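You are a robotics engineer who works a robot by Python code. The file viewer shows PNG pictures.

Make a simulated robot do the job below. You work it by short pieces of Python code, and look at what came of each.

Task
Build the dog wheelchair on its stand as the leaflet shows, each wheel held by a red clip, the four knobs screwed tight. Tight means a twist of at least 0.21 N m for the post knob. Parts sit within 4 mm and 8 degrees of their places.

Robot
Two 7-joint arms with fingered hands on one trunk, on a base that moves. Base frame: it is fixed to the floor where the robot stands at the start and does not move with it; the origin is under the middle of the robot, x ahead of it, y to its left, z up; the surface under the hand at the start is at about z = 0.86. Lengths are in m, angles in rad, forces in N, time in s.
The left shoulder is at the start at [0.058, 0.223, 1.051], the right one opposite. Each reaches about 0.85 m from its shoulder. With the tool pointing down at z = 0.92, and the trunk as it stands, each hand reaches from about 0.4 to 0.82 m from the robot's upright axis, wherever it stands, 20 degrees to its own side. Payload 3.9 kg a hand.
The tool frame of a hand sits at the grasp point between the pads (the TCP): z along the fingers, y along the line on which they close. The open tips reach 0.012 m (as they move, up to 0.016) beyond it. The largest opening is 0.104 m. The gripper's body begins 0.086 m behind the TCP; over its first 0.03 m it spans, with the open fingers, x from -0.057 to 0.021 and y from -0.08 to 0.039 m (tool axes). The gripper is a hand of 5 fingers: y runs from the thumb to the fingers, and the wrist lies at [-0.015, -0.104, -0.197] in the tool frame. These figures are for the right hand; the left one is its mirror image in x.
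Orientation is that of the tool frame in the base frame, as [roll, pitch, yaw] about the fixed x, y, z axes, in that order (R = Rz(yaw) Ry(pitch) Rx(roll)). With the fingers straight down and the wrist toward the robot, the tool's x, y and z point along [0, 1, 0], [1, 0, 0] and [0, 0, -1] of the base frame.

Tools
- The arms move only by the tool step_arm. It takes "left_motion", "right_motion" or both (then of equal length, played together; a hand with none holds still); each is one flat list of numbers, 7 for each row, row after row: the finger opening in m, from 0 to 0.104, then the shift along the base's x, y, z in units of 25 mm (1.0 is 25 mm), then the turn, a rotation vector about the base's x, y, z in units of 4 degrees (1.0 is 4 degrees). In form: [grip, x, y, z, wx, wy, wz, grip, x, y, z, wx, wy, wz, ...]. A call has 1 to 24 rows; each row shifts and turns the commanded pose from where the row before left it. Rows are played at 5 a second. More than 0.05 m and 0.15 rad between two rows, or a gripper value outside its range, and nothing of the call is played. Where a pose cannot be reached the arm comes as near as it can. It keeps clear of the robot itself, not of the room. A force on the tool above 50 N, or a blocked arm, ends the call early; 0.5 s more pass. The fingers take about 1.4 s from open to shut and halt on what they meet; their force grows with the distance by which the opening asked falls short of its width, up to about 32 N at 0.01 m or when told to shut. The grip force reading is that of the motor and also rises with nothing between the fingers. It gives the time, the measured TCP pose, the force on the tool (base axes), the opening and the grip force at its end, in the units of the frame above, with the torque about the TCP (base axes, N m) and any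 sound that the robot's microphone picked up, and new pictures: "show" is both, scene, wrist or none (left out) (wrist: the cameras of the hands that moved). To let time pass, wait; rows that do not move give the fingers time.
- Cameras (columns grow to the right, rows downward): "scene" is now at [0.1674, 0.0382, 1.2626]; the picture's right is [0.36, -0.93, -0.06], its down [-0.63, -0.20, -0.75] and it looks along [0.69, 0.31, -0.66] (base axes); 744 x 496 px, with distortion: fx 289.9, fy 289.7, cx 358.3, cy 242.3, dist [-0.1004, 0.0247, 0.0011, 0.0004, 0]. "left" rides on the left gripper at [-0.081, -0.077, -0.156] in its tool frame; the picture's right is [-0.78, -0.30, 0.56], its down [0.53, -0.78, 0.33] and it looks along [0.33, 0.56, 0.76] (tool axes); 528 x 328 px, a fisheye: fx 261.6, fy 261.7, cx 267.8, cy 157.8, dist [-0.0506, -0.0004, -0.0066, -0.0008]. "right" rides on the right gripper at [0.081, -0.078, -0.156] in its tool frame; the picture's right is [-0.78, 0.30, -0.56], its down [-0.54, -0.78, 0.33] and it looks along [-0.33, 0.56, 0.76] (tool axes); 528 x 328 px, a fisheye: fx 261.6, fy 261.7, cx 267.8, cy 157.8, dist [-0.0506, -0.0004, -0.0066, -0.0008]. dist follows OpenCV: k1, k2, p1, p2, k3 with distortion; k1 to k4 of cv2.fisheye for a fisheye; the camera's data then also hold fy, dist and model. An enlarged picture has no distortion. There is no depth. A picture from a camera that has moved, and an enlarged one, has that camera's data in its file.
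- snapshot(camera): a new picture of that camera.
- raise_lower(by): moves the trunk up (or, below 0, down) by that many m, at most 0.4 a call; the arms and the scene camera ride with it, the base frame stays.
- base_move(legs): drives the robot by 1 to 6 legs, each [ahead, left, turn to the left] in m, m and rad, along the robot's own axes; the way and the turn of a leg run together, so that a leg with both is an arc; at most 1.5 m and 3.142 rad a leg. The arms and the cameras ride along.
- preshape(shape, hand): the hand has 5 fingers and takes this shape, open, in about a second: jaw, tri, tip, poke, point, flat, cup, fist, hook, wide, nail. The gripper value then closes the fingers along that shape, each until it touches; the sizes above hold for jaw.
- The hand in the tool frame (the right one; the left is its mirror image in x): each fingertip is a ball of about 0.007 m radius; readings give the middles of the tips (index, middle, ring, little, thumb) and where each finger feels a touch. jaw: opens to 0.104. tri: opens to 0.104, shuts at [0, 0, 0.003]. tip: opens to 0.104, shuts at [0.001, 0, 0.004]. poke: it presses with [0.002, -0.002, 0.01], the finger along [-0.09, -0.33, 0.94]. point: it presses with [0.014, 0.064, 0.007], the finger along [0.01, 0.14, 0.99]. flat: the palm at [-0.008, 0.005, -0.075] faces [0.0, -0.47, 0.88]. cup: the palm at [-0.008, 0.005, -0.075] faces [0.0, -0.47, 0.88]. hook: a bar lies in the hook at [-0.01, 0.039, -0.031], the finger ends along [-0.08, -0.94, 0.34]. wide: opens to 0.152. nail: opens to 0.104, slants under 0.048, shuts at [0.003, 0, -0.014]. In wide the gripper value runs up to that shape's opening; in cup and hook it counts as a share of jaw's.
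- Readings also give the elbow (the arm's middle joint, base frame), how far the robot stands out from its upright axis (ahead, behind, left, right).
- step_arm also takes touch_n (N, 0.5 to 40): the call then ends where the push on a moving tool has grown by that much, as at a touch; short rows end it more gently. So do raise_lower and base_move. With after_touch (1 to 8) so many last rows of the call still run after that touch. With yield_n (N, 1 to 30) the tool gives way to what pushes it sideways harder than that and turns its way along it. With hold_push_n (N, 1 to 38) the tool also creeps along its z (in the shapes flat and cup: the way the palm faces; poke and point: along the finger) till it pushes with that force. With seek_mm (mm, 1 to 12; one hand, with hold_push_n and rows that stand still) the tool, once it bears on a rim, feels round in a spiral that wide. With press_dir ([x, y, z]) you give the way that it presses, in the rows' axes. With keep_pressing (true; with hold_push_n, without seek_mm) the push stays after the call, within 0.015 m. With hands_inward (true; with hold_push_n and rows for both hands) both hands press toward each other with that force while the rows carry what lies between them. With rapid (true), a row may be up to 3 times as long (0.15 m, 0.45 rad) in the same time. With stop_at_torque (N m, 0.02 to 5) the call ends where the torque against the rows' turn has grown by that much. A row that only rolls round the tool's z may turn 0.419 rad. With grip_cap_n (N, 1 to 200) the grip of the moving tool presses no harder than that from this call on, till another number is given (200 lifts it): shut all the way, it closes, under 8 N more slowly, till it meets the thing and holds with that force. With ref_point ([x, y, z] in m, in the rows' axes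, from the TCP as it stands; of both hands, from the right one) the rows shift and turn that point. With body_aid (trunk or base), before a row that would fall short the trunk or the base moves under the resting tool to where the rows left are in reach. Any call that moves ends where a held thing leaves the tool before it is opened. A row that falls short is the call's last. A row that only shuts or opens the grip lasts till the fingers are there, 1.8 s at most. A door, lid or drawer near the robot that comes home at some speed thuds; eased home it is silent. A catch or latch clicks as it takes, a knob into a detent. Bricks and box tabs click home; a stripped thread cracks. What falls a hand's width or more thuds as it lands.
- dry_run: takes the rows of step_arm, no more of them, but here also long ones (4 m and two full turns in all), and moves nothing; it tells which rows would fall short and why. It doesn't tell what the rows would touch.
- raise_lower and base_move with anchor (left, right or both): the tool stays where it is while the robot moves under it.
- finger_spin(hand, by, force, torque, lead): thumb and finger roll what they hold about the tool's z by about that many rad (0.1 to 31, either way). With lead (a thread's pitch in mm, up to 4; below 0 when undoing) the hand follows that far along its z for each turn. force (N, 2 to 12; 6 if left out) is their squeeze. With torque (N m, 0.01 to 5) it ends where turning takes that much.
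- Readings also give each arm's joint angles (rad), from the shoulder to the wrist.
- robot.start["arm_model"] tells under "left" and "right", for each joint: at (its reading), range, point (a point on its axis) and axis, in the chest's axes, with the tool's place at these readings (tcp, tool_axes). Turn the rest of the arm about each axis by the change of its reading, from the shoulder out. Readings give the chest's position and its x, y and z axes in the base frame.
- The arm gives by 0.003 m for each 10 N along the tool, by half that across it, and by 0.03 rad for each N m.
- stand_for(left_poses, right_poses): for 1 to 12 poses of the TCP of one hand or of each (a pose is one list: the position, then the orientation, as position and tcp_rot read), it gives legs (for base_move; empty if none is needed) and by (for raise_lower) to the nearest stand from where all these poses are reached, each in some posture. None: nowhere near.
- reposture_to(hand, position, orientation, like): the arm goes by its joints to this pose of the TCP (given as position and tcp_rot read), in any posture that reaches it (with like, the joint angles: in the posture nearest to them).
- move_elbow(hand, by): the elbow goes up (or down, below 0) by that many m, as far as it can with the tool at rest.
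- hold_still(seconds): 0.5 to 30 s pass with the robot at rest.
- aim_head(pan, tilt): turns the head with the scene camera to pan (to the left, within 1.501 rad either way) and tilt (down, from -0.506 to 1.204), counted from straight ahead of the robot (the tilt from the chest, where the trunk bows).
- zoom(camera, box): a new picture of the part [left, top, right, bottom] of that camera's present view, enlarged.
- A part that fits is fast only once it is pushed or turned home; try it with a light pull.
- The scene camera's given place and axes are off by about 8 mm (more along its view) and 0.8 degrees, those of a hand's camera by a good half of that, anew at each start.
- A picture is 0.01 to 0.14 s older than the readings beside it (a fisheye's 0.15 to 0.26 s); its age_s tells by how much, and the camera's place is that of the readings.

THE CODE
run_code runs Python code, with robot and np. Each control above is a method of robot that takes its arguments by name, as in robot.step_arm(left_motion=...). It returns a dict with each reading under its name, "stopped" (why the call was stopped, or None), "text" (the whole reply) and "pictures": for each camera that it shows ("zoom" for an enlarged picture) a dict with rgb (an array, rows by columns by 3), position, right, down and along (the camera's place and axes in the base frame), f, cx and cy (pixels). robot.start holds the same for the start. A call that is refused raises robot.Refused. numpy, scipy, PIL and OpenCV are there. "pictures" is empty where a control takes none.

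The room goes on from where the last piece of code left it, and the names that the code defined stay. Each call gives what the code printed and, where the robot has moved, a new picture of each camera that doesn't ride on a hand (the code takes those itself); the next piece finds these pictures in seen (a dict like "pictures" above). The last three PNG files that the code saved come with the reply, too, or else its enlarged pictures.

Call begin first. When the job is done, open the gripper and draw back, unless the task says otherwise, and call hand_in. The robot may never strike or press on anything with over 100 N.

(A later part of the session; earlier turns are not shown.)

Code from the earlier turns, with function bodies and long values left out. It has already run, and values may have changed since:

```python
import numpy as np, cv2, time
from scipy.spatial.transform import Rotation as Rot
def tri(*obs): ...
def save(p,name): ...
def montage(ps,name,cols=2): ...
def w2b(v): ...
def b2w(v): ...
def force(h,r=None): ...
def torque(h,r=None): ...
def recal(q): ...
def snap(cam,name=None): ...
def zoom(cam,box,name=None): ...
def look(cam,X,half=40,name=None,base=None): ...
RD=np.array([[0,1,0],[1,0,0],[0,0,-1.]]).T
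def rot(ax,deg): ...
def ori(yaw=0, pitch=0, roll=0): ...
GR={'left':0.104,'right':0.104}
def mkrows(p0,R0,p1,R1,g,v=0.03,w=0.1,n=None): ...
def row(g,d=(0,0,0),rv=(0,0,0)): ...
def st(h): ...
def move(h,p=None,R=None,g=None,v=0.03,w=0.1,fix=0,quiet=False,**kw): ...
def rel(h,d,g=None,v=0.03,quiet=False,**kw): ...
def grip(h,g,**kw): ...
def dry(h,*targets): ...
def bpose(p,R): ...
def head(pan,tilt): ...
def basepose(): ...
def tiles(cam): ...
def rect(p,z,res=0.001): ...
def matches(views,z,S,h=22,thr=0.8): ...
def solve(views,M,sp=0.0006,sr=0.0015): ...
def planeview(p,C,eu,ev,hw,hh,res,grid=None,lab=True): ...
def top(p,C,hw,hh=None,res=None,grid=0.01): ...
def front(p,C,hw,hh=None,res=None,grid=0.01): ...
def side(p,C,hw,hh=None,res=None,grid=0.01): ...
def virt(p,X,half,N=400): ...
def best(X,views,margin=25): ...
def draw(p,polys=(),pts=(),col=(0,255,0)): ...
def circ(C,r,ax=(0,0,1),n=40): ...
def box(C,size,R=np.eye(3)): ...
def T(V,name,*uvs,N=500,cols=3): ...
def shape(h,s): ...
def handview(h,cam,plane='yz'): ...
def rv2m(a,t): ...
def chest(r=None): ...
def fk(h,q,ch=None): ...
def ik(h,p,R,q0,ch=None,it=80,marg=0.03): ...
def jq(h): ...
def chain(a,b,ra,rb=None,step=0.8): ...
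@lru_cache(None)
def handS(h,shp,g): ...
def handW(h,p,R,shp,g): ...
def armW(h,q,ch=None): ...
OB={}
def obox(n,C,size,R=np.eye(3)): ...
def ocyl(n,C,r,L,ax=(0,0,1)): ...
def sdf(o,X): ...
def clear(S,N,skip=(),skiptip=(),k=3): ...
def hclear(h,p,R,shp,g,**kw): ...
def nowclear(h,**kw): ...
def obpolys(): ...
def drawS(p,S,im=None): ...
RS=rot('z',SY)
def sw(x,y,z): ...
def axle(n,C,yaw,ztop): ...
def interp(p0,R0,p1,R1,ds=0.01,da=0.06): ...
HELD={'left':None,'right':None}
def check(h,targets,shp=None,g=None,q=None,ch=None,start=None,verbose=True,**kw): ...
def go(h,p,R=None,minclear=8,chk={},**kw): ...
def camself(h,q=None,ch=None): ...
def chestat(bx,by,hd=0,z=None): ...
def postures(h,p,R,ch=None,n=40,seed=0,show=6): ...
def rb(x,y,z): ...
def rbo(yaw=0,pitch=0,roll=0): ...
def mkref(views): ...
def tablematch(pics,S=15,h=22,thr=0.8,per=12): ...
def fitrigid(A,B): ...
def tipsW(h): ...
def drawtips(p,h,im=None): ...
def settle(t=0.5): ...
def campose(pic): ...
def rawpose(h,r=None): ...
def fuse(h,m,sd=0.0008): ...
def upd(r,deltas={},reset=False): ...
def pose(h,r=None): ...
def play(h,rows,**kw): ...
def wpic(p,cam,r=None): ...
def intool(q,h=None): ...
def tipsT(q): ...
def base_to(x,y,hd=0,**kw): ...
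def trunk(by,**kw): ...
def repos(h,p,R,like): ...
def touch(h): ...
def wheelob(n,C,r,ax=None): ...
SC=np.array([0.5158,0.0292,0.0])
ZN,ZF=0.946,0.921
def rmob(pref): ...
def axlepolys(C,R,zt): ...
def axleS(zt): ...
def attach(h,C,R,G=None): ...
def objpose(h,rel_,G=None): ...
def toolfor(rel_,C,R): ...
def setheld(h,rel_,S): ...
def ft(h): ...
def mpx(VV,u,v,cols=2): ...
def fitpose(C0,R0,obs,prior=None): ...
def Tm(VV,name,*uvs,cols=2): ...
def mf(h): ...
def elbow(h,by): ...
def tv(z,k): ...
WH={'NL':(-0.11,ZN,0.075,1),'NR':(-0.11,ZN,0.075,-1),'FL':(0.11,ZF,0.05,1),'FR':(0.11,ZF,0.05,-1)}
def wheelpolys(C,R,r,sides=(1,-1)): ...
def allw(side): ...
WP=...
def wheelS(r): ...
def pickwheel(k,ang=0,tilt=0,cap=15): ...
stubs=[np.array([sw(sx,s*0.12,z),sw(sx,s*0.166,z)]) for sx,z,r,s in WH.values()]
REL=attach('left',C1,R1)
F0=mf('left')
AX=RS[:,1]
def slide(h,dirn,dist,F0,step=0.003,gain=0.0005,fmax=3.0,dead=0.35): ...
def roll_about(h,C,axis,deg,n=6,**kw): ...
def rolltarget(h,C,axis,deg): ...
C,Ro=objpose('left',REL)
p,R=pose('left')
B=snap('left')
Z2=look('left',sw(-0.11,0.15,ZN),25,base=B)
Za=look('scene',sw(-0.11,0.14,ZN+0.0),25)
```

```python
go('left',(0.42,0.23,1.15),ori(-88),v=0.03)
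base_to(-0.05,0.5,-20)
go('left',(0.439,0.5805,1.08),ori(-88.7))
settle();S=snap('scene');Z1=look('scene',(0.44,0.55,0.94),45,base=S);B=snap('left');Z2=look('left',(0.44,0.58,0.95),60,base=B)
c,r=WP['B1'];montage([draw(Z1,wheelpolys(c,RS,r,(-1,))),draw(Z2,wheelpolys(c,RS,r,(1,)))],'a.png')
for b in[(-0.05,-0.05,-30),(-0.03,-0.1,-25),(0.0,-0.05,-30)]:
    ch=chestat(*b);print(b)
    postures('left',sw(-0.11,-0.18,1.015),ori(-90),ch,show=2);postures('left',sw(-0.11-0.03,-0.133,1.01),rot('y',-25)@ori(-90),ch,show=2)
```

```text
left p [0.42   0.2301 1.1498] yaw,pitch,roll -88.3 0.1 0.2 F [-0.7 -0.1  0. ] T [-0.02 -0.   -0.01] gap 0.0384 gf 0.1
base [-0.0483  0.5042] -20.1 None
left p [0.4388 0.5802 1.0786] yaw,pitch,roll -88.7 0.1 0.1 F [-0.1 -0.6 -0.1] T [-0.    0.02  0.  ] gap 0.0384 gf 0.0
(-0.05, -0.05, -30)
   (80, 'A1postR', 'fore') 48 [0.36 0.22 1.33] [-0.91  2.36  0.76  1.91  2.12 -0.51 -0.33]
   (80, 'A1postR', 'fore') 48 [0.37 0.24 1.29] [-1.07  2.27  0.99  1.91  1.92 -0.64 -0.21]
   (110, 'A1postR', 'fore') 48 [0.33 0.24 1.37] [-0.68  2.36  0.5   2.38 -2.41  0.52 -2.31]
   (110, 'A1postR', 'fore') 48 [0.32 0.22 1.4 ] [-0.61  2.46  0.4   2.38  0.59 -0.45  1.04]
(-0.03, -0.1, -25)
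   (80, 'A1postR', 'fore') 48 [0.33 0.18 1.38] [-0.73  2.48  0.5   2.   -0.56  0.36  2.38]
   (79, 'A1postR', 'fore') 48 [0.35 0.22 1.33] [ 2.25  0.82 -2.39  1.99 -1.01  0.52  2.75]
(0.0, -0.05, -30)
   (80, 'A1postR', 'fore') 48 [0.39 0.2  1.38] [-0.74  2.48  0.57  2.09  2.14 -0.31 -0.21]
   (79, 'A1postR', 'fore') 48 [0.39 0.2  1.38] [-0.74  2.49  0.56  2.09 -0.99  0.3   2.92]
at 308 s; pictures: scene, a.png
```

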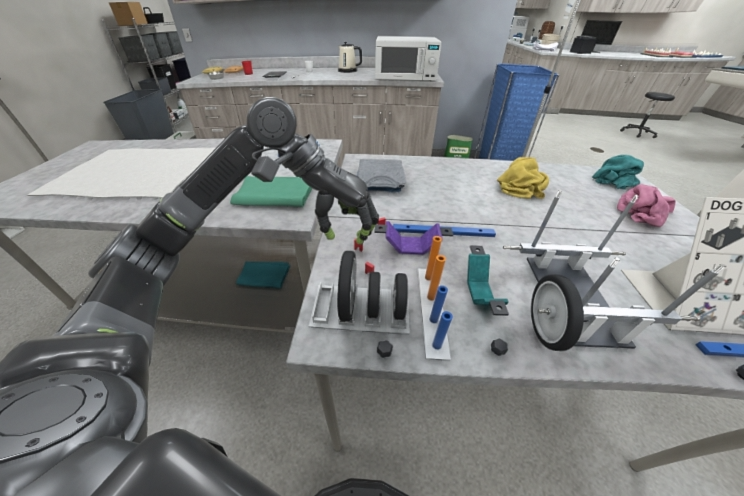

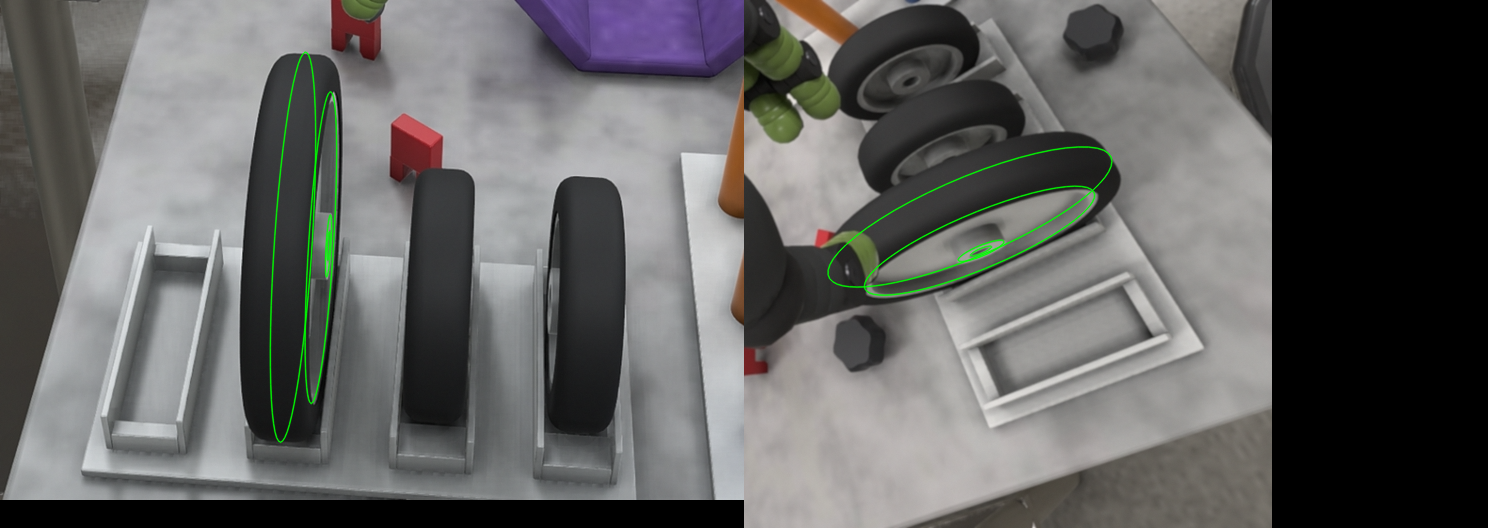

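```python
WP['B1']=((0.439,0.5805,0.940),0.075)
REL=pickwheel('B1')
go('left',(0.40,0.5805,1.27),None,v=0.025,minclear=1);print(jq('left'),camself('left'))
base_to(-0.08,-0.08,-28)
S=head(0.4,0.7);st('left');ft('left');st('right')
p,R=toolfor(REL,sw(-0.13,-0.19,ZN+0.24),RS)
check('left',[(p,R),toolfor(REL,sw(-0.13,-0.19,ZN+0.04),RS)])
```

```text
clear [(37, 'whS2', 'tipF'), (77, 'whS1', 'tipF'), (134, 'clipA', 'tipF')]
left p [0.4389 0.5805 1.0584] yaw,pitch,roll -88.7 0.1 0.1 F [0.4 0.5 0.2] T [0.01 0.02 0.02] gap 0.0372 gf 0.0
left p [0.4393 0.5805 1.0086] yaw,pitch,roll -88.6 0.1 0.1 F [ 0.6  0.  -0.2] T [0.   0.01 0.02] gap 0.0369 gf 0.0
left p [0.4393 0.5805 1.0086] yaw,pitch,roll -88.6 0.1 0.1 F [-0.1 -0.6  0.4] T [-0.01  0.    0.01] gap 0.0184 gf 14.8
t 313.4 I [-8.5 15.4  4.5] M [ 8.5 15.9  2.7] T [  0.4 -18.    3.3] gf 14.8 F [-0.1 -0.6  0.4]
left touch ['left_touch: [[-0.0095, 0.0098, 0.004], [0.009, 0.0109, 0.0032], -, -, [0.0, -0.0138, 0.003]]'] tips [[-0.0085, 0.0154, 0.0045], [0.0085, 0.0159, 0.0027], [0.0004, -0.018, 0.0033]]
left p [0.4393 0.5803 1.0438] yaw,pitch,roll -88.7 0.1 0.1 F [ 0.  -0.3 -1.9] T [ 0.    0.04 -0.01] gap 0.0184 gf 14.8
t 314.9 I [-8.5 15.4  4.5] M [ 8.5 15.9  2.7] T [  0.4 -18.    3.3] gf 14.8 F [ 0.  -0.3 -1.9]
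left p [0.4    0.5797 1.2701] yaw,pitch,roll -89.1 -0.3 -0.2 F [-0.3 -0.  -1.2] T [0.01 0.02 0.  ] gap 0.0184 gf 15.5
[ 1.667  0.873 -0.74   1.653  1.943 -1.824 -0.211] 43
base [-0.0807 -0.0695] -28.2 None
left p [ 0.3767 -0.0577  1.2698] yaw,pitch,roll -97.2 -0.1 0.1 F [ 0.8  0.5 -2. ] T [-0.03  0.02 -0.01] gap 0.0184 gf 15.0
t 322.7 I [-8.5 15.4  4.5] M [ 8.5 15.9  2.7] T [  0.4 -18.    3.3] gf 15.0 F [ 0.8  0.5 -2. ]
right p [ 0.0442 -0.5462  1.2479] yaw,pitch,roll -28.2 -0.2 -0.2 F [-0.1 -0.1 -0.4] T [ 0.02 -0.01  0.  ] gap 0.0402 gf 0.1
 to [ 0.39  -0.164  1.255] ik True hand (161, 'A1postR', 'tipT') arm (102, 'A1postL', 'upper') ('held', (33, 'A1postR', 'held')) cam 43 q [ 1.69  0.66 -0.87  1.57  1.72 -1.68 -0.06]
 to [ 0.39  -0.164  1.055] ik True hand (52, 'A1postR', 'thumb') arm (36, 'A1postL', 'elbow') ('held', (12, 'A1stubR', 'held')) cam 48 q [ 1.25  0.84 -0.95  1.87  1.52 -1.33 -0.11]
at 323 s; pictures: scene
```

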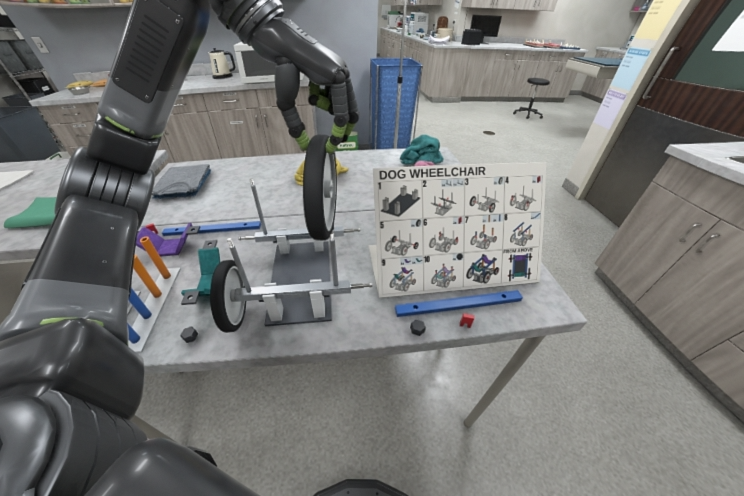

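```python
go('left',p,R,v=0.02)
elbow('left',0.06)
go('left',*toolfor(REL,sw(-0.135,-0.186,ZN+0.025),RS),v=0.02,minclear=5);print(nowclear('left'))
settle();B=snap('left');S=snap('scene');C,Ro=objpose('left',REL);F0=mf('left');print(F0)
Z1=look('scene',C+[0.02,0,0],45,base=S);Z2=look('left',C,70,base=B);Z3=look('scene',C+[0.01,0.02,-0.01],18,base=S);Z4=look('left',C+[0.01,0.02,-0.01],28,base=B)
VV=[Z1,Z2,Z3,Z4];lf=box(OB['leaf'][1],OB['leaf'][2]*2,OB['leaf'][3])
montage([draw(z,wheelpolys(C,Ro,0.075,(1,))+stubs+lf) for z in VV],'a.png')
```

```text
left p [ 0.3904 -0.1642  1.2549] yaw,pitch,roll -88.7 0.3 -0.1 F [-0.  -0.1 -1.6] T [ 0.03 -0.01  0.02] gap 0.0172 gf 15.3
elbow [0.344  0.1951 1.2977] [ 1.958  0.768 -1.293  1.573  1.958 -1.443 -0.119] None
left p [ 0.3851 -0.1603  1.0398] yaw,pitch,roll -88.2 -0.1 0.2 F [ 0.6  0.2 -2.2] T [0.04 0.03 0.03] gap 0.0169 gf 14.9
([(50, 'A1postR', 'flange'), (82, 'A1stubR', 'tipT'), (89, 'A1bar', 'tipT')], [(86, 'A1postL', 'elbow'), (104, 'A1postR', 'fore'), (151, 'wNL', 'elbow')])
[ 0.16 -0.43 -1.86]
at 330 s; pictures: scene, a.png
```

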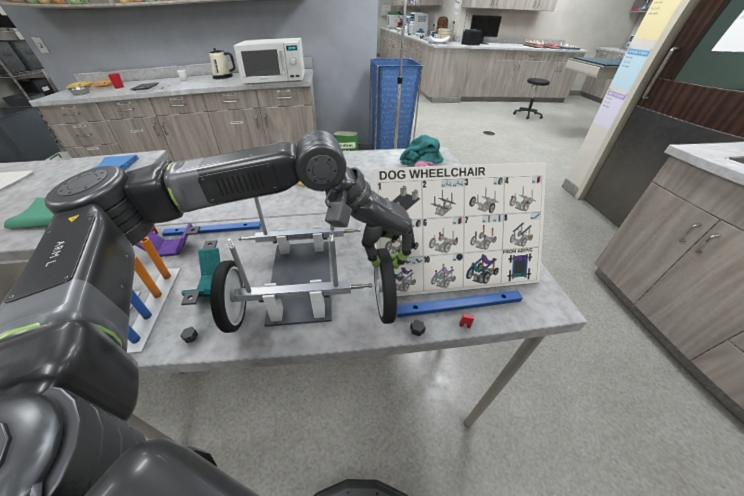

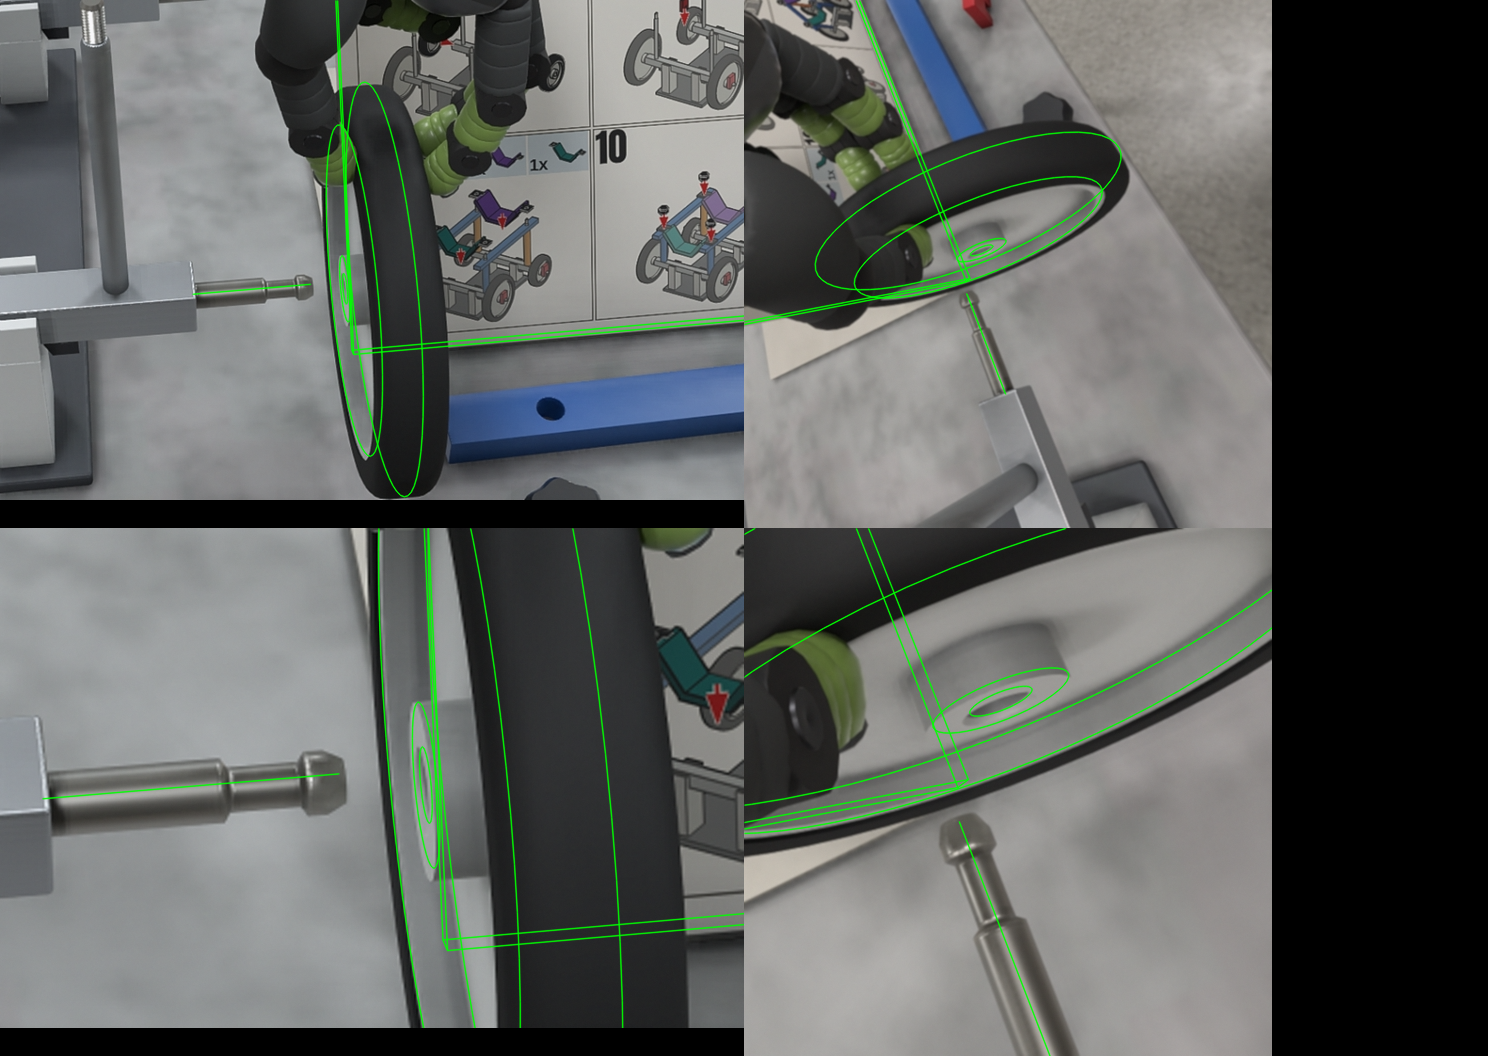

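```python
def wheelat(nm,yface,cant=0,off=(0,0,0)):
    sx,z,r,s=WH[nm];Q=RS@Rot.from_rotvec(np.array([0.5,0,0.866])*np.radians(cant)).as_matrix()
    F=sw(sx,s*yface,z)+np.array(off);return F+s*0.013*Q[:,1],Q
move('left',*toolfor(REL,*wheelat('NR',0.1705,7,(-0.022,0,0.018))),w=0.03)
move('left',*toolfor(REL,*wheelat('NR',0.1705,7)),v=0.004,touch_n=1.8)
settle(0.8);print(mf('left')-F0);B=snap('left');S=snap('scene');C,Ro=objpose('left',REL)
Z1=look('scene',C+[0.02,0,0],45,base=S);Z3=look('scene',C+[0.0,0.02,0],18,base=S);Z4=look('left',C+[0.0,0.02,0],28,base=B)
ax=[np.array([sw(-0.11,-0.12,ZN),sw(-0.11,-0.172,ZN)])]
montage([Z1,B,draw(Z3,ax),draw(Z4,ax)],'a.png')
```

```text
left p [ 0.3895 -0.1606  1.0315] yaw,pitch,roll -82.7 -3.4 0.1 F [-0.1 -0.8 -1.8] T [ 0.03 -0.05 -0.02] gap 0.0169 gf 15.3
left p [ 0.4117 -0.1608  1.0136] yaw,pitch,roll -82.7 -3.4 0.1 F [-1.1 -0.1 -2.1] T [ 0.02 -0.03  0.  ] gap 0.0169 gf 14.8
[-0.27  0.74 -0.13]
at 334 s; pictures: scene, a.png
```

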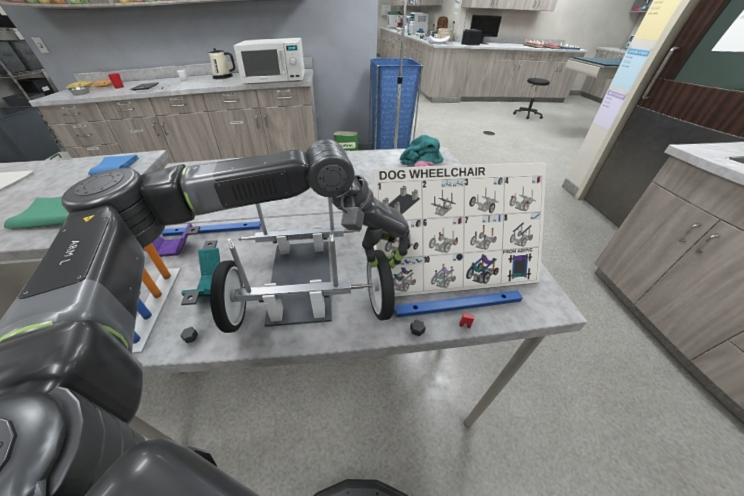

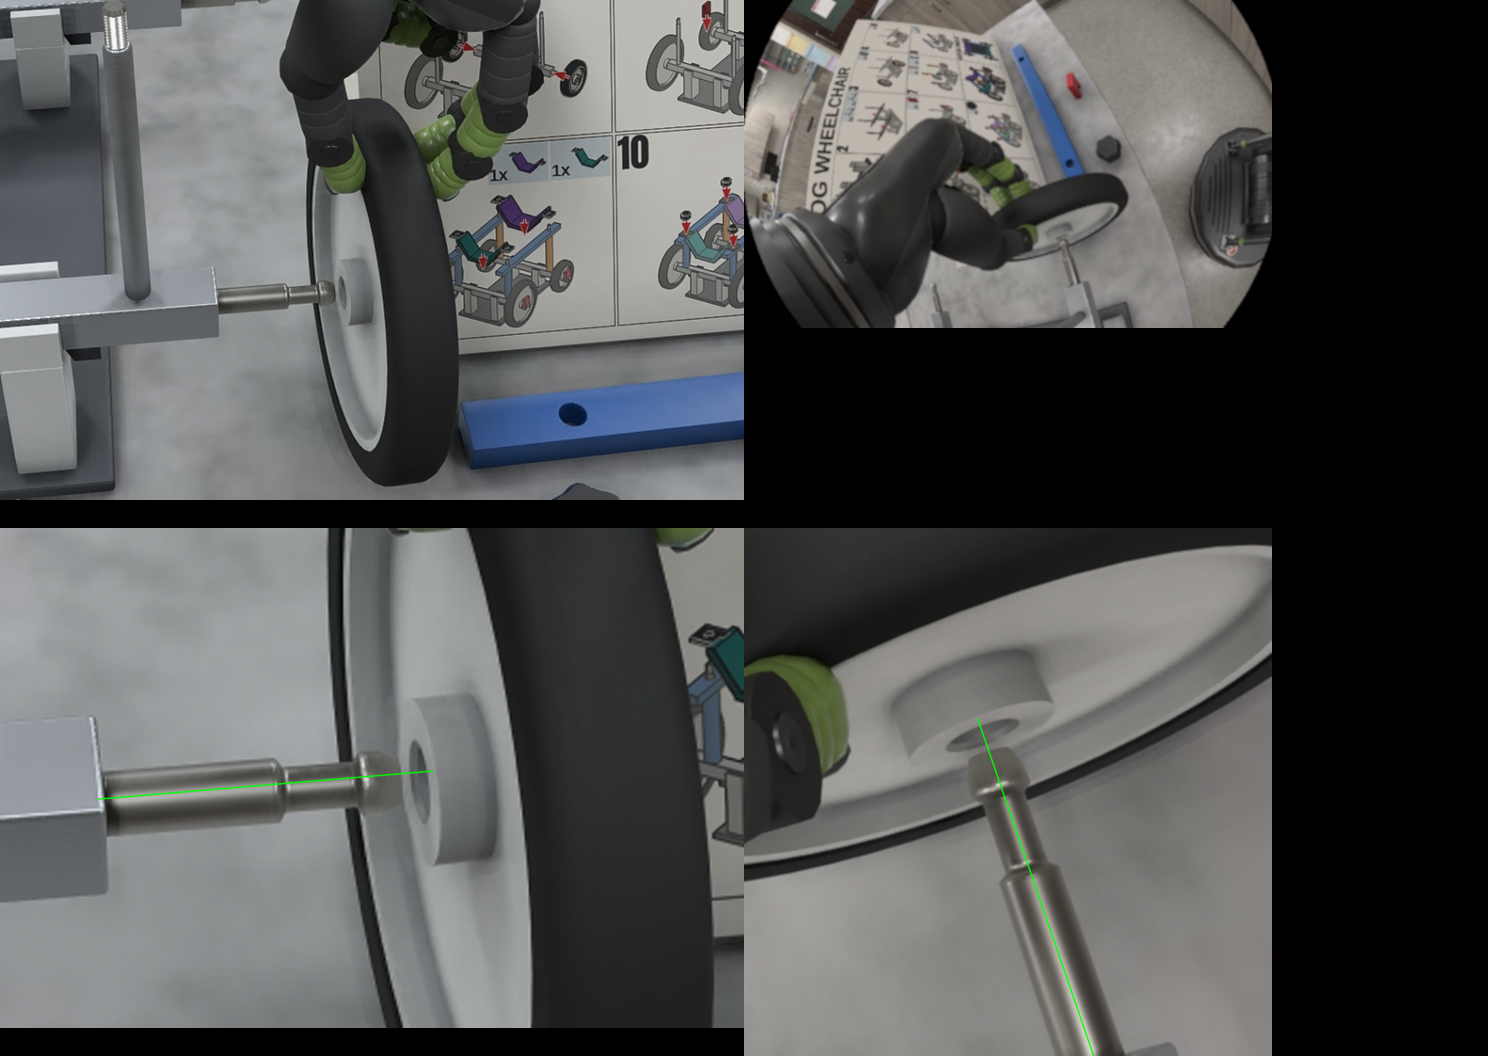

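```python
F0=np.array([0,0,-1.9])
move('left',*toolfor(REL,*wheelat('NR',0.165,6.5,(0,0,0.0003))),v=0.002,quiet=True);settle(0.8);print(mf('left')-F0)
move('left',*toolfor(REL,*wheelat('NR',0.162,3.5,(0,0,0.0003))),v=0.002,w=0.02,quiet=True);settle(0.8);print(mf('left')-F0)
move('left',*toolfor(REL,*wheelat('NR',0.159,0,(0,0,0.0003))),v=0.002,w=0.02,quiet=True);settle(0.8);print(mf('left')-F0)
slide('left',AX,0.024,F0)
print(nowclear('left'))
Za=look('scene',sw(-0.11,-0.15,ZN+0.02),45);C,Ro=objpose('left',REL);print(RS.T@(C-SC))
save(draw(Za,wheelpolys(C,Ro,0.075,(1,))),'a.png')
HELD['left']=None
for dg in(15,-20):
    p,R=rolltarget('left',C,AX,dg);check('left',[(p,R),(p+AX*0.015,R)],g=0.02);print(dry('left',(p,R)).split('\n')[0])
```

```text
[-0.45 -0.3   0.2 ]
[0.13 0.16 0.28]
[0.03 0.   0.16]
  3.0 mm dF [0.  0.1 0.3] corr [0. 0. 0.]
  6.0 mm dF [0.2 0.2 0.5] corr [0. 0. 0.]
  9.0 mm dF [-0.  -0.1 -0.1] corr [0.  0.  0.2]
  12.0 mm dF [-0.4 -0.3 -0.3] corr [0.  0.  0.2]
  15.0 mm dF [-0.1 -0.1  0.2] corr [-0.2  0.   0.2]
  18.0 mm dF [0.2 0.2 0. ] corr [-0.2  0.   0.2]
  21.0 mm dF [ 0.  -0.3  0. ] corr [-0.2  0.   0.2]
  24.0 mm dF [-0.2  0.2 -0.1] corr [-0.2  0.   0.2]
([(4, 'A1postR', 'thumb'), (50, 'A1bar', 'tipT'), (54, 'A1stubR', 'tipT')], [(72, 'A1postL', 'fore'), (86, 'A1postR', 'fore'), (138, 'wNL', 'elbow')])
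[-0.1105 -0.1472  0.9466]
 to [ 0.427 -0.12   1.013] ik True hand (4, 'A1postR', 'thumb') arm (59, 'A1postL', 'fore')  cam 45 q [ 1.48  0.97 -1.43  1.59  2.02 -1.14 -0.44]
 to [ 0.426 -0.105  1.013] ik True hand (9, 'A1postR', 'thumb') arm (59, 'A1postL', 'fore')  cam 44 q [ 1.48  1.01 -1.42  1.61  2.03 -1.15 -0.46]
every row is in reach
 to [ 0.386 -0.121  1.011] ik True hand (6, 'A1postR', 'thumb') arm (73, 'A1postL', 'fore')  cam 48 q [ 1.55  1.1  -1.53  2.21  1.17 -0.95  0.06]
 to [ 0.385 -0.106  1.011] ik True hand (17, 'A1postR', 'palm') arm (86, 'A1postL', 'fore')  cam 48 q [ 1.55  1.15 -1.53  2.23  1.19 -0.94  0.03]
every row is in reach
at 348 s; pictures: scene, a.png
```

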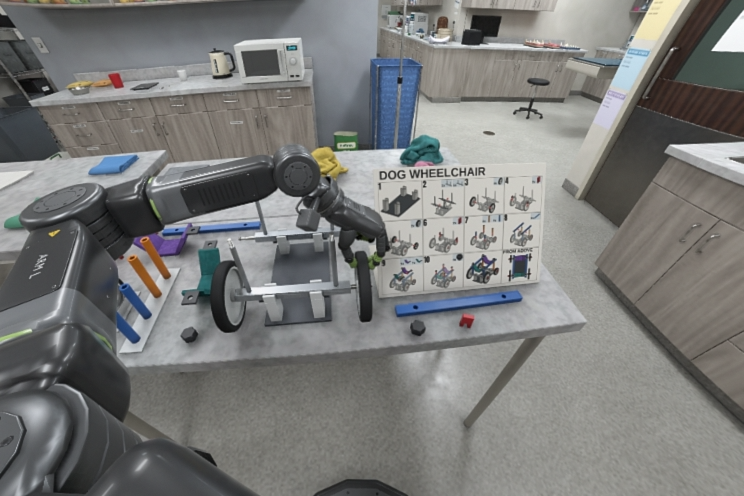

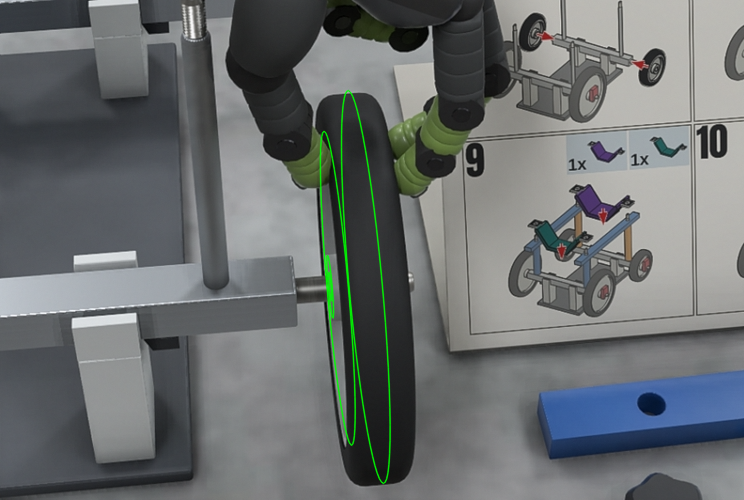

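```python
roll_about('left',C,AX,-20,n=8);settle(0.8);print(mf('left'))
slide('left',AX,0.0165,F0)
Za=look('scene',sw(-0.11,-0.14,ZN),25);print(RS.T@(objpose('left',REL)[0]-SC))
rel('left',-AX*0.001,quiet=True)
grip('left',0.038)
wheelob('wNR',sw(-0.11,-0.133,ZN),0.075)
p,R=pose('left');rel('left',-R[:,2]*0.035,v=0.01,touch_n=4)
go('left',(0.37,-0.13,1.15),ori(-88),v=0.02)
settle();Zb=look('scene',sw(-0.11,-0.14,ZN),25)
montage([Za,draw(Zb,wheelpolys(sw(-0.11,-0.133,ZN),RS,0.075,(1,))+stubs)],'a.png')
```

```text
left p [ 0.3854 -0.1209  1.0113] yaw,pitch,roll -88.3 0.2 19.9 F [-0.5 -0.1 -0.7] T [-0.02  0.04 -0.02] gap 0.0179 gf 15.4
[ 0.29  0.11 -1.53]
  3.0 mm dF [ 0.8 -0.  -0.1] corr [0.  0.  0.2]
  6.0 mm dF [ 0.5 -0.3  0. ] corr [0.4 0.  0.2]
  9.0 mm dF [0.8 0.1 0.2] corr [0.7 0.  0.2]
  12.0 mm dF [ 0.4 -0.2  0.7] corr [1.1 0.  0.2]
  15.0 mm dF [ 0.1 -1.2  0.8] corr [1.3 0.  0.5]
  16.0 mm dF [ 0.2 -1.5  1.1] corr [1.3 0.  0.9]
  17.0 mm dF [ 0.3 -2.2  1.2] corr [1.3 0.  1.5]
[-0.1095 -0.1308  0.9479]
left p [ 0.3862 -0.1051  1.0125] yaw,pitch,roll -88.3 0.2 19.8 F [-0.1  0.1 -0.1] T [ 0.01 -0.   -0.04] gap 0.0381 gf 0.0
left p [ 0.3744 -0.1051  1.0454] yaw,pitch,roll -88.3 0.2 19.9 F [-0.7 -0.1  0. ] T [-0.03 -0.04  0.01] gap 0.0381 gf 0.2
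left p [ 0.3699 -0.1298  1.1503] yaw,pitch,roll -87.9 0.0 -0.1 F [ 0.5 -0.4 -0.8] T [0.02 0.03 0.  ] gap 0.0381 gf 0.0
at 366 s; pictures: scene, a.png
```

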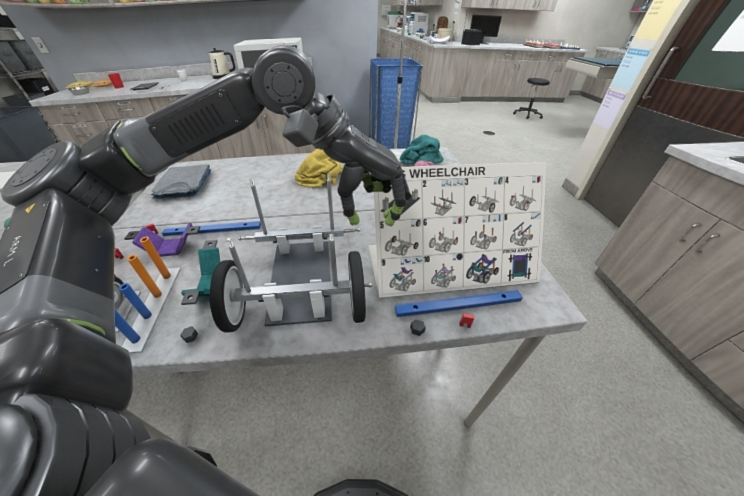

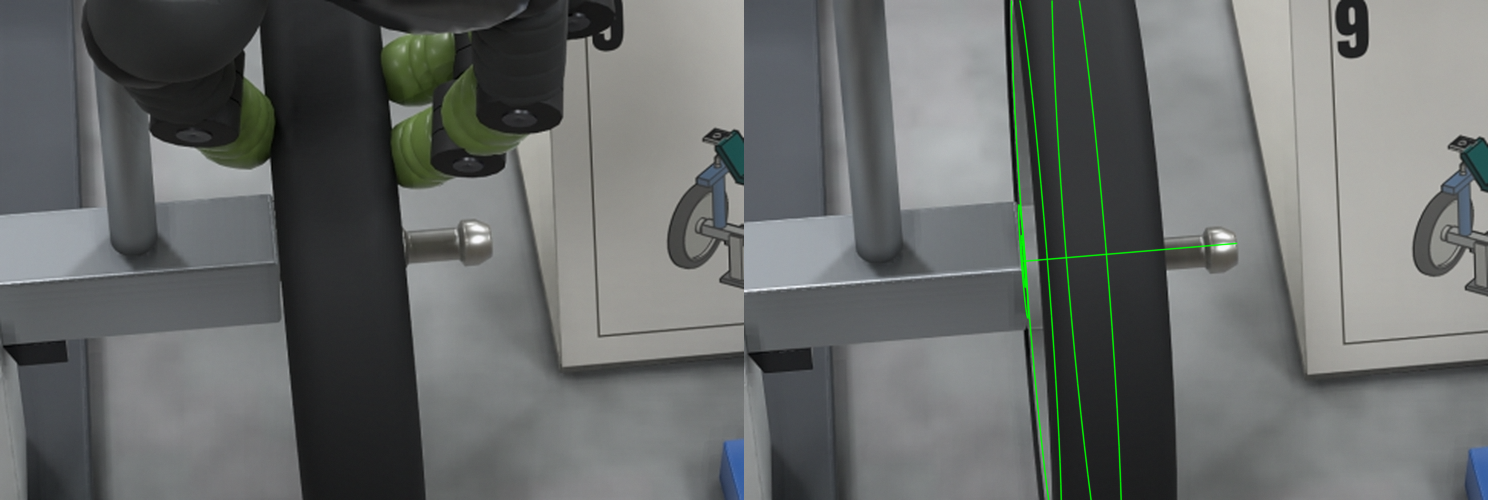

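```python
go('left',(0.36,-0.05,1.22),ori(-70))
go('left',rb(0.33,0.36,1.25),rbo(-20))
base_to(-0.08,-0.2,0)
shape('right','tip');grip('right',0.045)
go('right',(0.37,-0.36,1.05),ori(30));print(jq('right'))
S=head(-0.2,0.8);settle();S=snap('scene');B=snap('right')
Z1=look('scene',(0.345,-0.345,0.88),14,base=S);Z2=look('right',(0.345,-0.345,0.88),22,base=B)
VV=[Z1,Z2];montage(VV,'a.png')
```

```text
left p [ 0.3603 -0.0501  1.2201] yaw,pitch,roll -70.3 -0.2 0.2 F [ 0.7 -0.3 -0.4] T [-0.03  0.02  0.01] gap 0.0381 gf 0.1
left p [0.3802 0.0923 1.25  ] yaw,pitch,roll -48.2 0.4 -0.2 F [-0.1  0.2 -1.3] T [ 0.    0.01 -0.01] gap 0.0381 gf 0.0
base [-0.0828 -0.201 ] -0.6 None
right p [ 0.2491 -0.5649  1.2493] yaw,pitch,roll -0.4 -0.1 -0.1 F [ 0.5  0.1 -0.3] T [0.   0.   0.01] gap 0.046 gf 0.0
right p [ 0.371  -0.3605  1.0496] yaw,pitch,roll 29.9 -0.0 0.2 F [-0.2 -0.   0.4] T [-0.    0.03  0.  ] gap 0.046 gf 0.1
[ 1.29   0.897 -1.044  2.066 -1.948  1.361 -2.581]
at 380 s; pictures: scene, a.png
```

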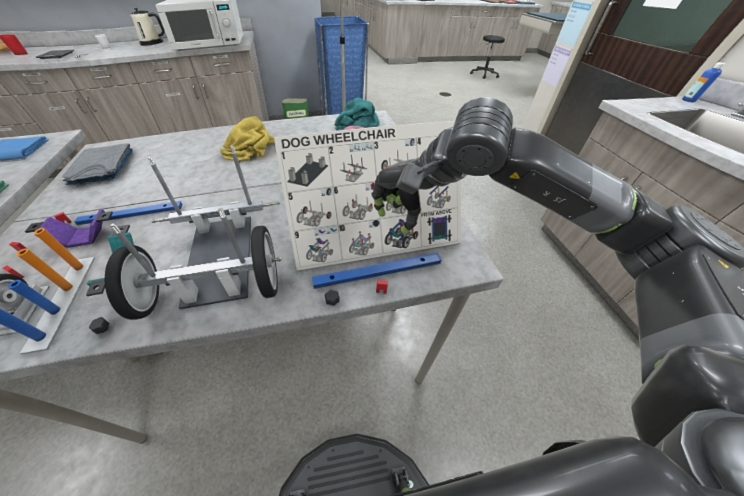

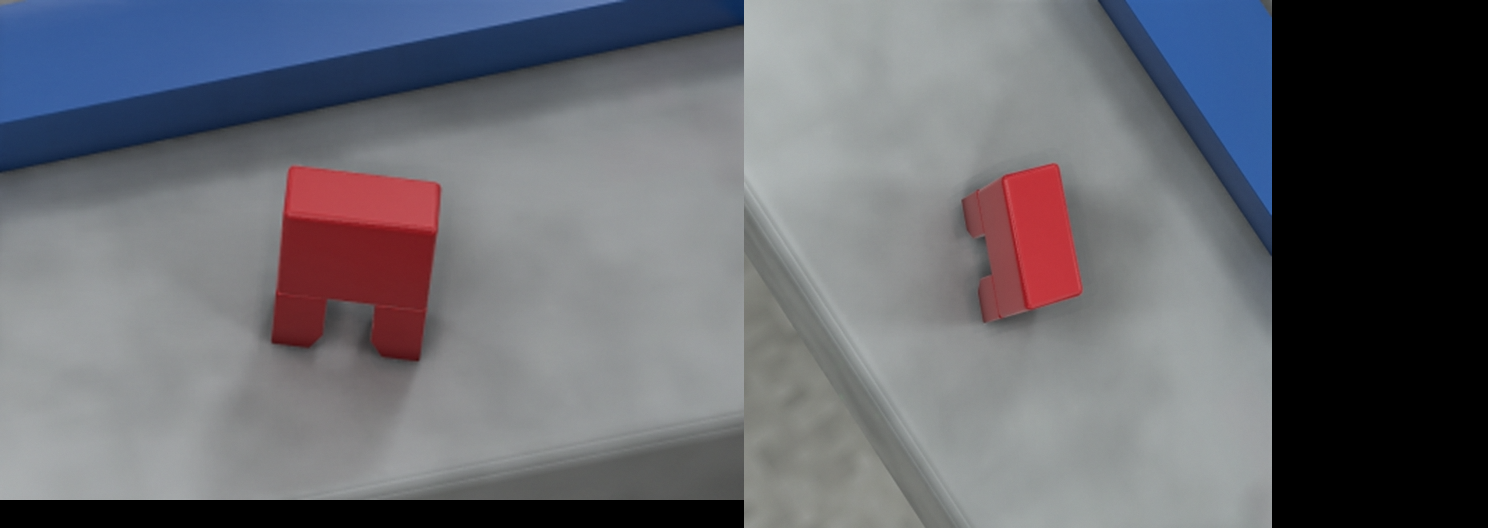

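```python
a=Tm(VV,'top near-left',(285,215),(1002,177));b=Tm(VV,'top near-right',(436,231),(1028,309));c=Tm(VV,'top far-left',(288,166),(1058,162));d=Tm(VV,'top far-right',(441,182),(1083,293))
e=Tm(VV,'bot near-left',(271,343),(961,201));f=Tm(VV,'bot near-right',(420,360),(984,323))
g=Tm(VV,'slot top left',(327,298),(985,234));print(np.linalg.norm(a-b),np.linalg.norm(a-c),a[2]-e[2])
w=(b+d-a-c);print('dir',np.degrees(np.arctan2(w[1],w[0])),(a+b+c+d)/4)
eu=w/np.linalg.norm(w);eu[2]=0
save(planeview(Z1,(e+f)/2+[0,0,0.018],eu,(0,0,1),0.02,0.024,0.0001,0.002),'a.png')
```

```text
top near-left [ 0.3436 -0.3303  0.8956] err [0.3 0.3]
top near-right [ 0.3359 -0.3524  0.896 ] err [0.3 0.3]
top far-left [ 0.3531 -0.3332  0.8947] err [0.3 0.3]
top far-right [ 0.3448 -0.3556  0.8958] err [0.2 0.2]
bot near-left [ 0.3435 -0.3301  0.8602] err [0.4 0.4]
bot near-right [ 0.3356 -0.3526  0.8605] err [0.3 0.3]
slot top left [ 0.3409 -0.3378  0.8746] err [0.4 0.4]
0.02335925186019935 0.009976772221258829 0.03539495911147483
dir -109.71246048438798 [ 0.3444 -0.3429  0.8955]
at 380 s; pictures: a.png
```

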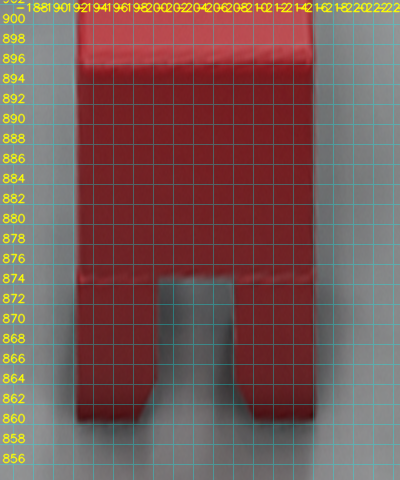

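```python
go('right',(0.36,-0.45,1.25),ori(20))
go('right',(0.5,-0.42,1.38),ori(15,60));q=jq('right');print(q)
like=q.copy();like[4]+=np.pi;like[5]*=-1;like[6]+=np.pi;print(like)
repos('right',*pose('right'),like)
```

```text
right p [ 0.3558 -0.4473  1.2498] yaw,pitch,roll 20.1 0.0 -0.2 F [ 0.  -0.2 -0.4] T [0.01 0.02 0.01] gap 0.046 gf 0.1
right p [ 0.5019 -0.4205  1.3804] yaw,pitch,roll 15.1 59.9 -0.1 F [ 0.   0.8 -0.2] T [-0.01 -0.01  0.02] gap 0.046 gf 0.0
[ 1.452  0.873 -0.728  1.862 -2.456  0.887 -2.445]
[ 1.452   0.873  -0.728   1.862   0.6856 -0.887   0.6966]
None [ 1.693  0.993 -1.087  1.868  0.67  -0.759  0.918]
right p [ 0.5023 -0.4205  1.3809] yaw,pitch,roll 15.1 59.7 -0.1 F [-0.5  0.   0.2] T [-0.07  0.06  0.  ] gap 0.046 gf 0.0
at 390 s; pictures: scene
```

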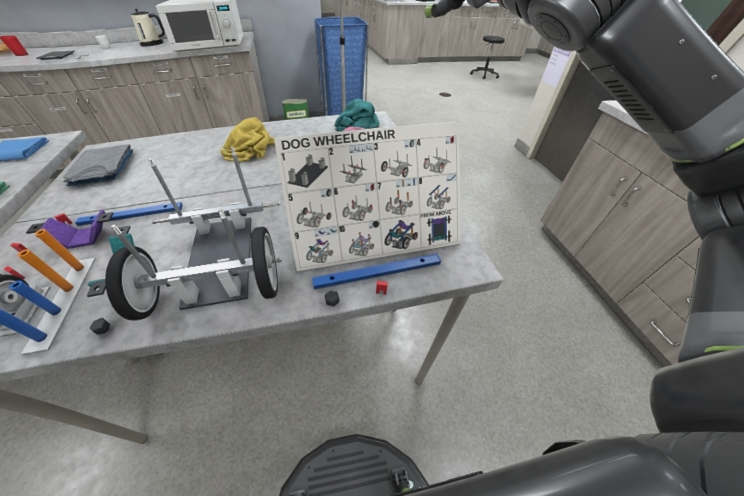

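```python
def clippolys(C,R):
    prof=np.array([[-12,0],[-5.8,0],[-3.8,4],[-3.8,14],[3.8,14],[3.8,4],[5.8,0],[12,0],[12,35.5],[-12,35.5],[-12,0]])/1000
    L=[C+np.c_[prof[:,0],np.full(len(prof),s*0.005),prof[:,1]]@R.T for s in(1,-1)]
    return L+[C+np.array([[a,-0.005,b],[a,0.005,b]])@R.T for a in(-0.012,0.012) for b in(0,0.0355)]
def clipS(): return np.vstack([chain((s*0.007,0,0.005),(s*0.007,0,0.03),0.005) for s in(1,-1)])
def cliptool(C,Rc,lean,hz=0.0285):
    R=Rc@rot('x',lean)@RD;return np.array(C)+Rc@np.array([0,0,hz])-R@np.array([0,0,0.003]),R
CR=np.array([0.3444,-0.3429,0.8603]);Rc=rot('z',70.3);del OB['clipR']
go('right',(0.36,-0.42,1.22),ori(30));print(jq('right'))
p,R=cliptool(CR,Rc,25)
check('right',[(p+[0,0,0.08],R),(p,R)],g=0.042);print(dry('right',(p+[0,0,0.08],R),(p,R)).split('\n')[0])
p2,R2=cliptool(sw(-0.11,-0.1532,ZN-0.0105),RS,25)
print(hclear('right',p2,R2,'tip',0.02),hclear('right',p2+[0,0,0.025],R2,'tip',0.02))
```

```text
right p [ 0.3602 -0.4197  1.2198] yaw,pitch,roll 29.9 0.1 0.2 F [ 0.6 -0.8  1. ] T [ 0.01  0.05 -0.02] gap 0.046 gf 0.2
[ 1.913  1.    -1.26   1.862  1.674 -1.466  0.398]
 to [ 0.346 -0.343  0.972] ik True hand (85, 'leaf', 'curl') arm (138, 'leaf', 'fore')  cam 42 q [ 1.31  0.83 -1.34  1.57  2.06 -1.22 -0.48]
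 to [ 0.346 -0.343  0.892] ik True hand (20, 'table', 'tipF') arm (98, 'leaf', 'fore')  cam 41 q [ 1.18  0.79 -1.38  1.49  2.02 -1.13 -0.61]
every row is in reach
[(2, 'wNR', 'tipT'), (12, 'A1stubR', 'tipF'), (27, 'A1bar', 'tipF')] [(2, 'wNR', 'tipT'), (33, 'A1stubR', 'tipF'), (39, 'A1bar', 'tipF')]
at 393 s; pictures: scene
```

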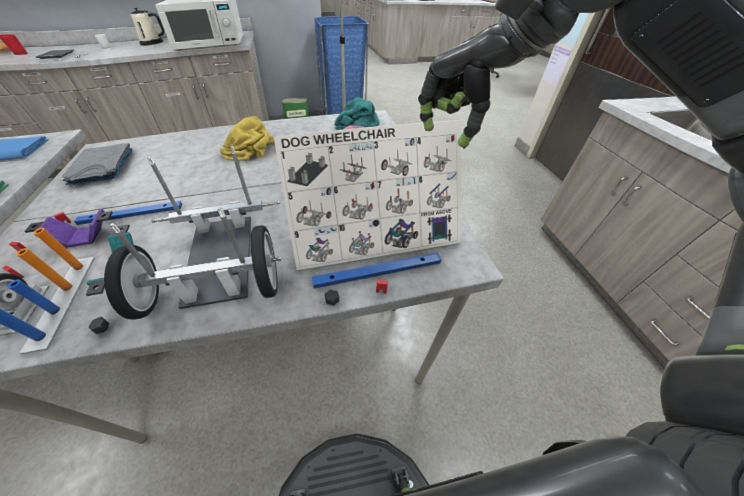

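```python
go('right',p+[0,0,0.06],R,g=0.042)
move('right',p+[0,0,0.022],R,v=0.01,quiet=True)
settle();B=snap('right');Z2=look('right',CR+[0,0,0.03],28,base=B);S=snap('scene');Z1=look('scene',CR+[0,0,0.03],16,base=S)
VV=[Z1,Z2];montage([drawtips(z,'right',draw(z,clippolys(CR,Rc))) for z in VV],'a.png')
```

```text
right p [ 0.3455 -0.3441  0.9517] yaw,pitch,roll 70.7 0.4 24.8 F [ 1.2 -0.2 -0.3] T [-0.01 -0.02  0.03] gap 0.0423 gf 0.0
at 397 s; pictures: scene, a.png
```

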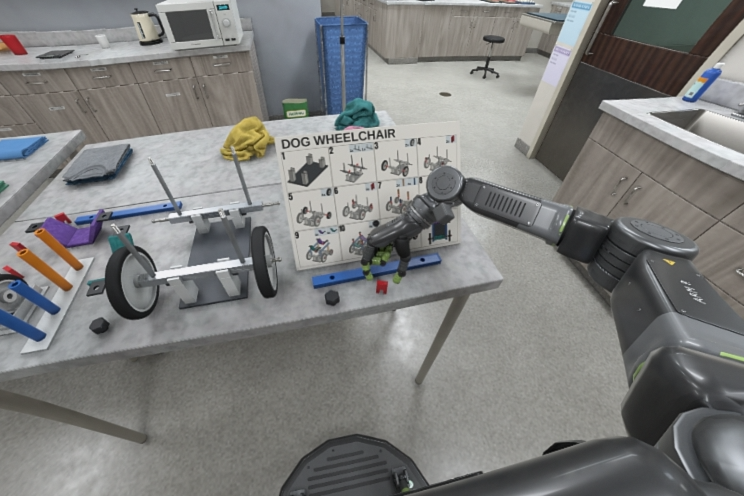

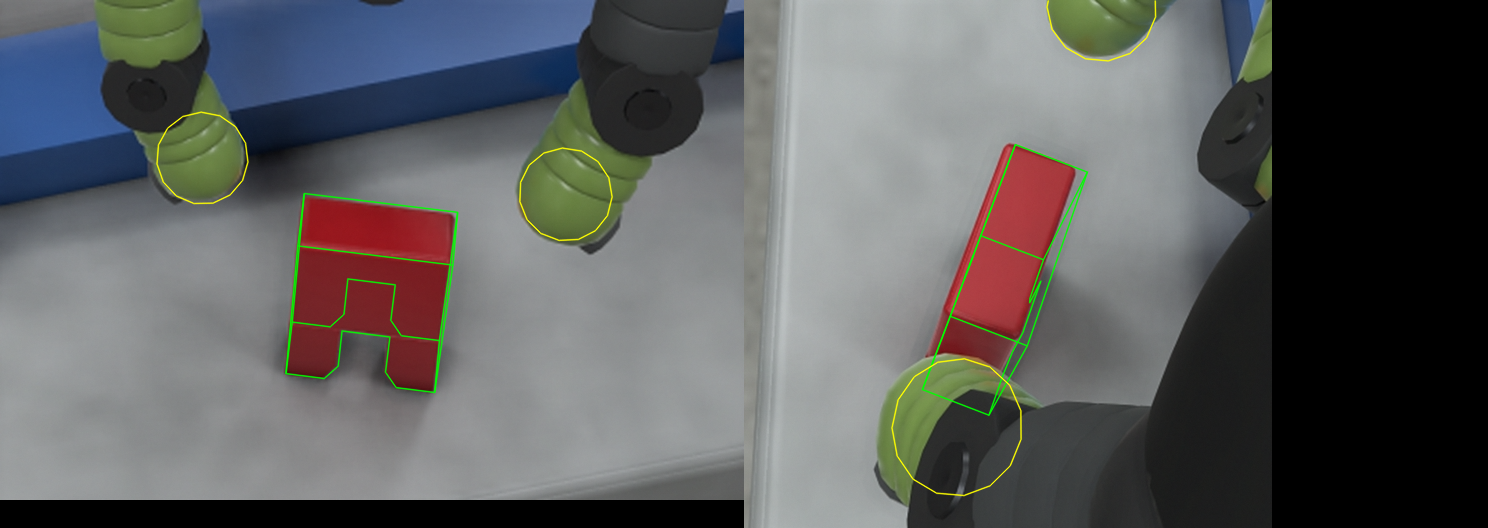

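```python
CR=CR+Rc@np.array([0.0005,0.0009,0]);p,R=cliptool(CR,Rc,25)
move('right',p,R,v=0.006)
grip('right',0.0,grip_cap_n=10);ft('right');touch('right')
G0=pose('right');REL=attach('right',CR,Rc,G0);setheld('right',REL,clipS())
rel('right',(0,0,0.03),v=0.008);ft('right')
settle();B=snap('right');C,Ro=objpose('right',REL);Z2=look('right',C+[0,0,0.02],28,base=B);S=snap('scene');Z1=look('scene',C+[0,0,0.02],16,base=S)
VV=[Z1,Z2];montage([draw(z,clippolys(C,Ro)) for z in VV],'a.png')
```

```text
right p [ 0.3451 -0.3426  0.8917] yaw,pitch,roll 69.9 -0.2 24.8 F [-1.  -0.3  0.2] T [-0.01  0.01  0.  ] gap 0.0423 gf 0.1
right p [ 0.3451 -0.3426  0.8917] yaw,pitch,roll 69.8 -0.3 24.6 F [-0.3 -0.2  0.1] T [0.   0.   0.03] gap 0.0208 gf 10.0
t 400.8 I [ 1.5 15.5  3.8] M [ -7.8  -2.5 -56.2] T [ -0.1 -18.1   2. ] gf 10.0 F [-0.3 -0.2  0.1]
right touch ['right_touch: [[0.001, 0.0118, 0.0037], -, -, -, [-0.0003, -0.0118, 0.0035]]'] tips [[0.0015, 0.0155, 0.0038], [-0.0078, -0.0025, -0.0562], [-0.0001, -0.0181, 0.002]]
right p [ 0.3453 -0.3425  0.9218] yaw,pitch,roll 69.8 -0.3 24.6 F [0.1 0.4 0.5] T [0.   0.01 0.03] gap 0.019 gf 10.1
t 402.2 I [ 1.5 15.5  3.8] M [ -8.5  -2.5 -60.2] T [  1.  -16.7   3.1] gf 10.1 F [0.1 0.4 0.5]
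at 403 s; pictures: scene, a.png
```

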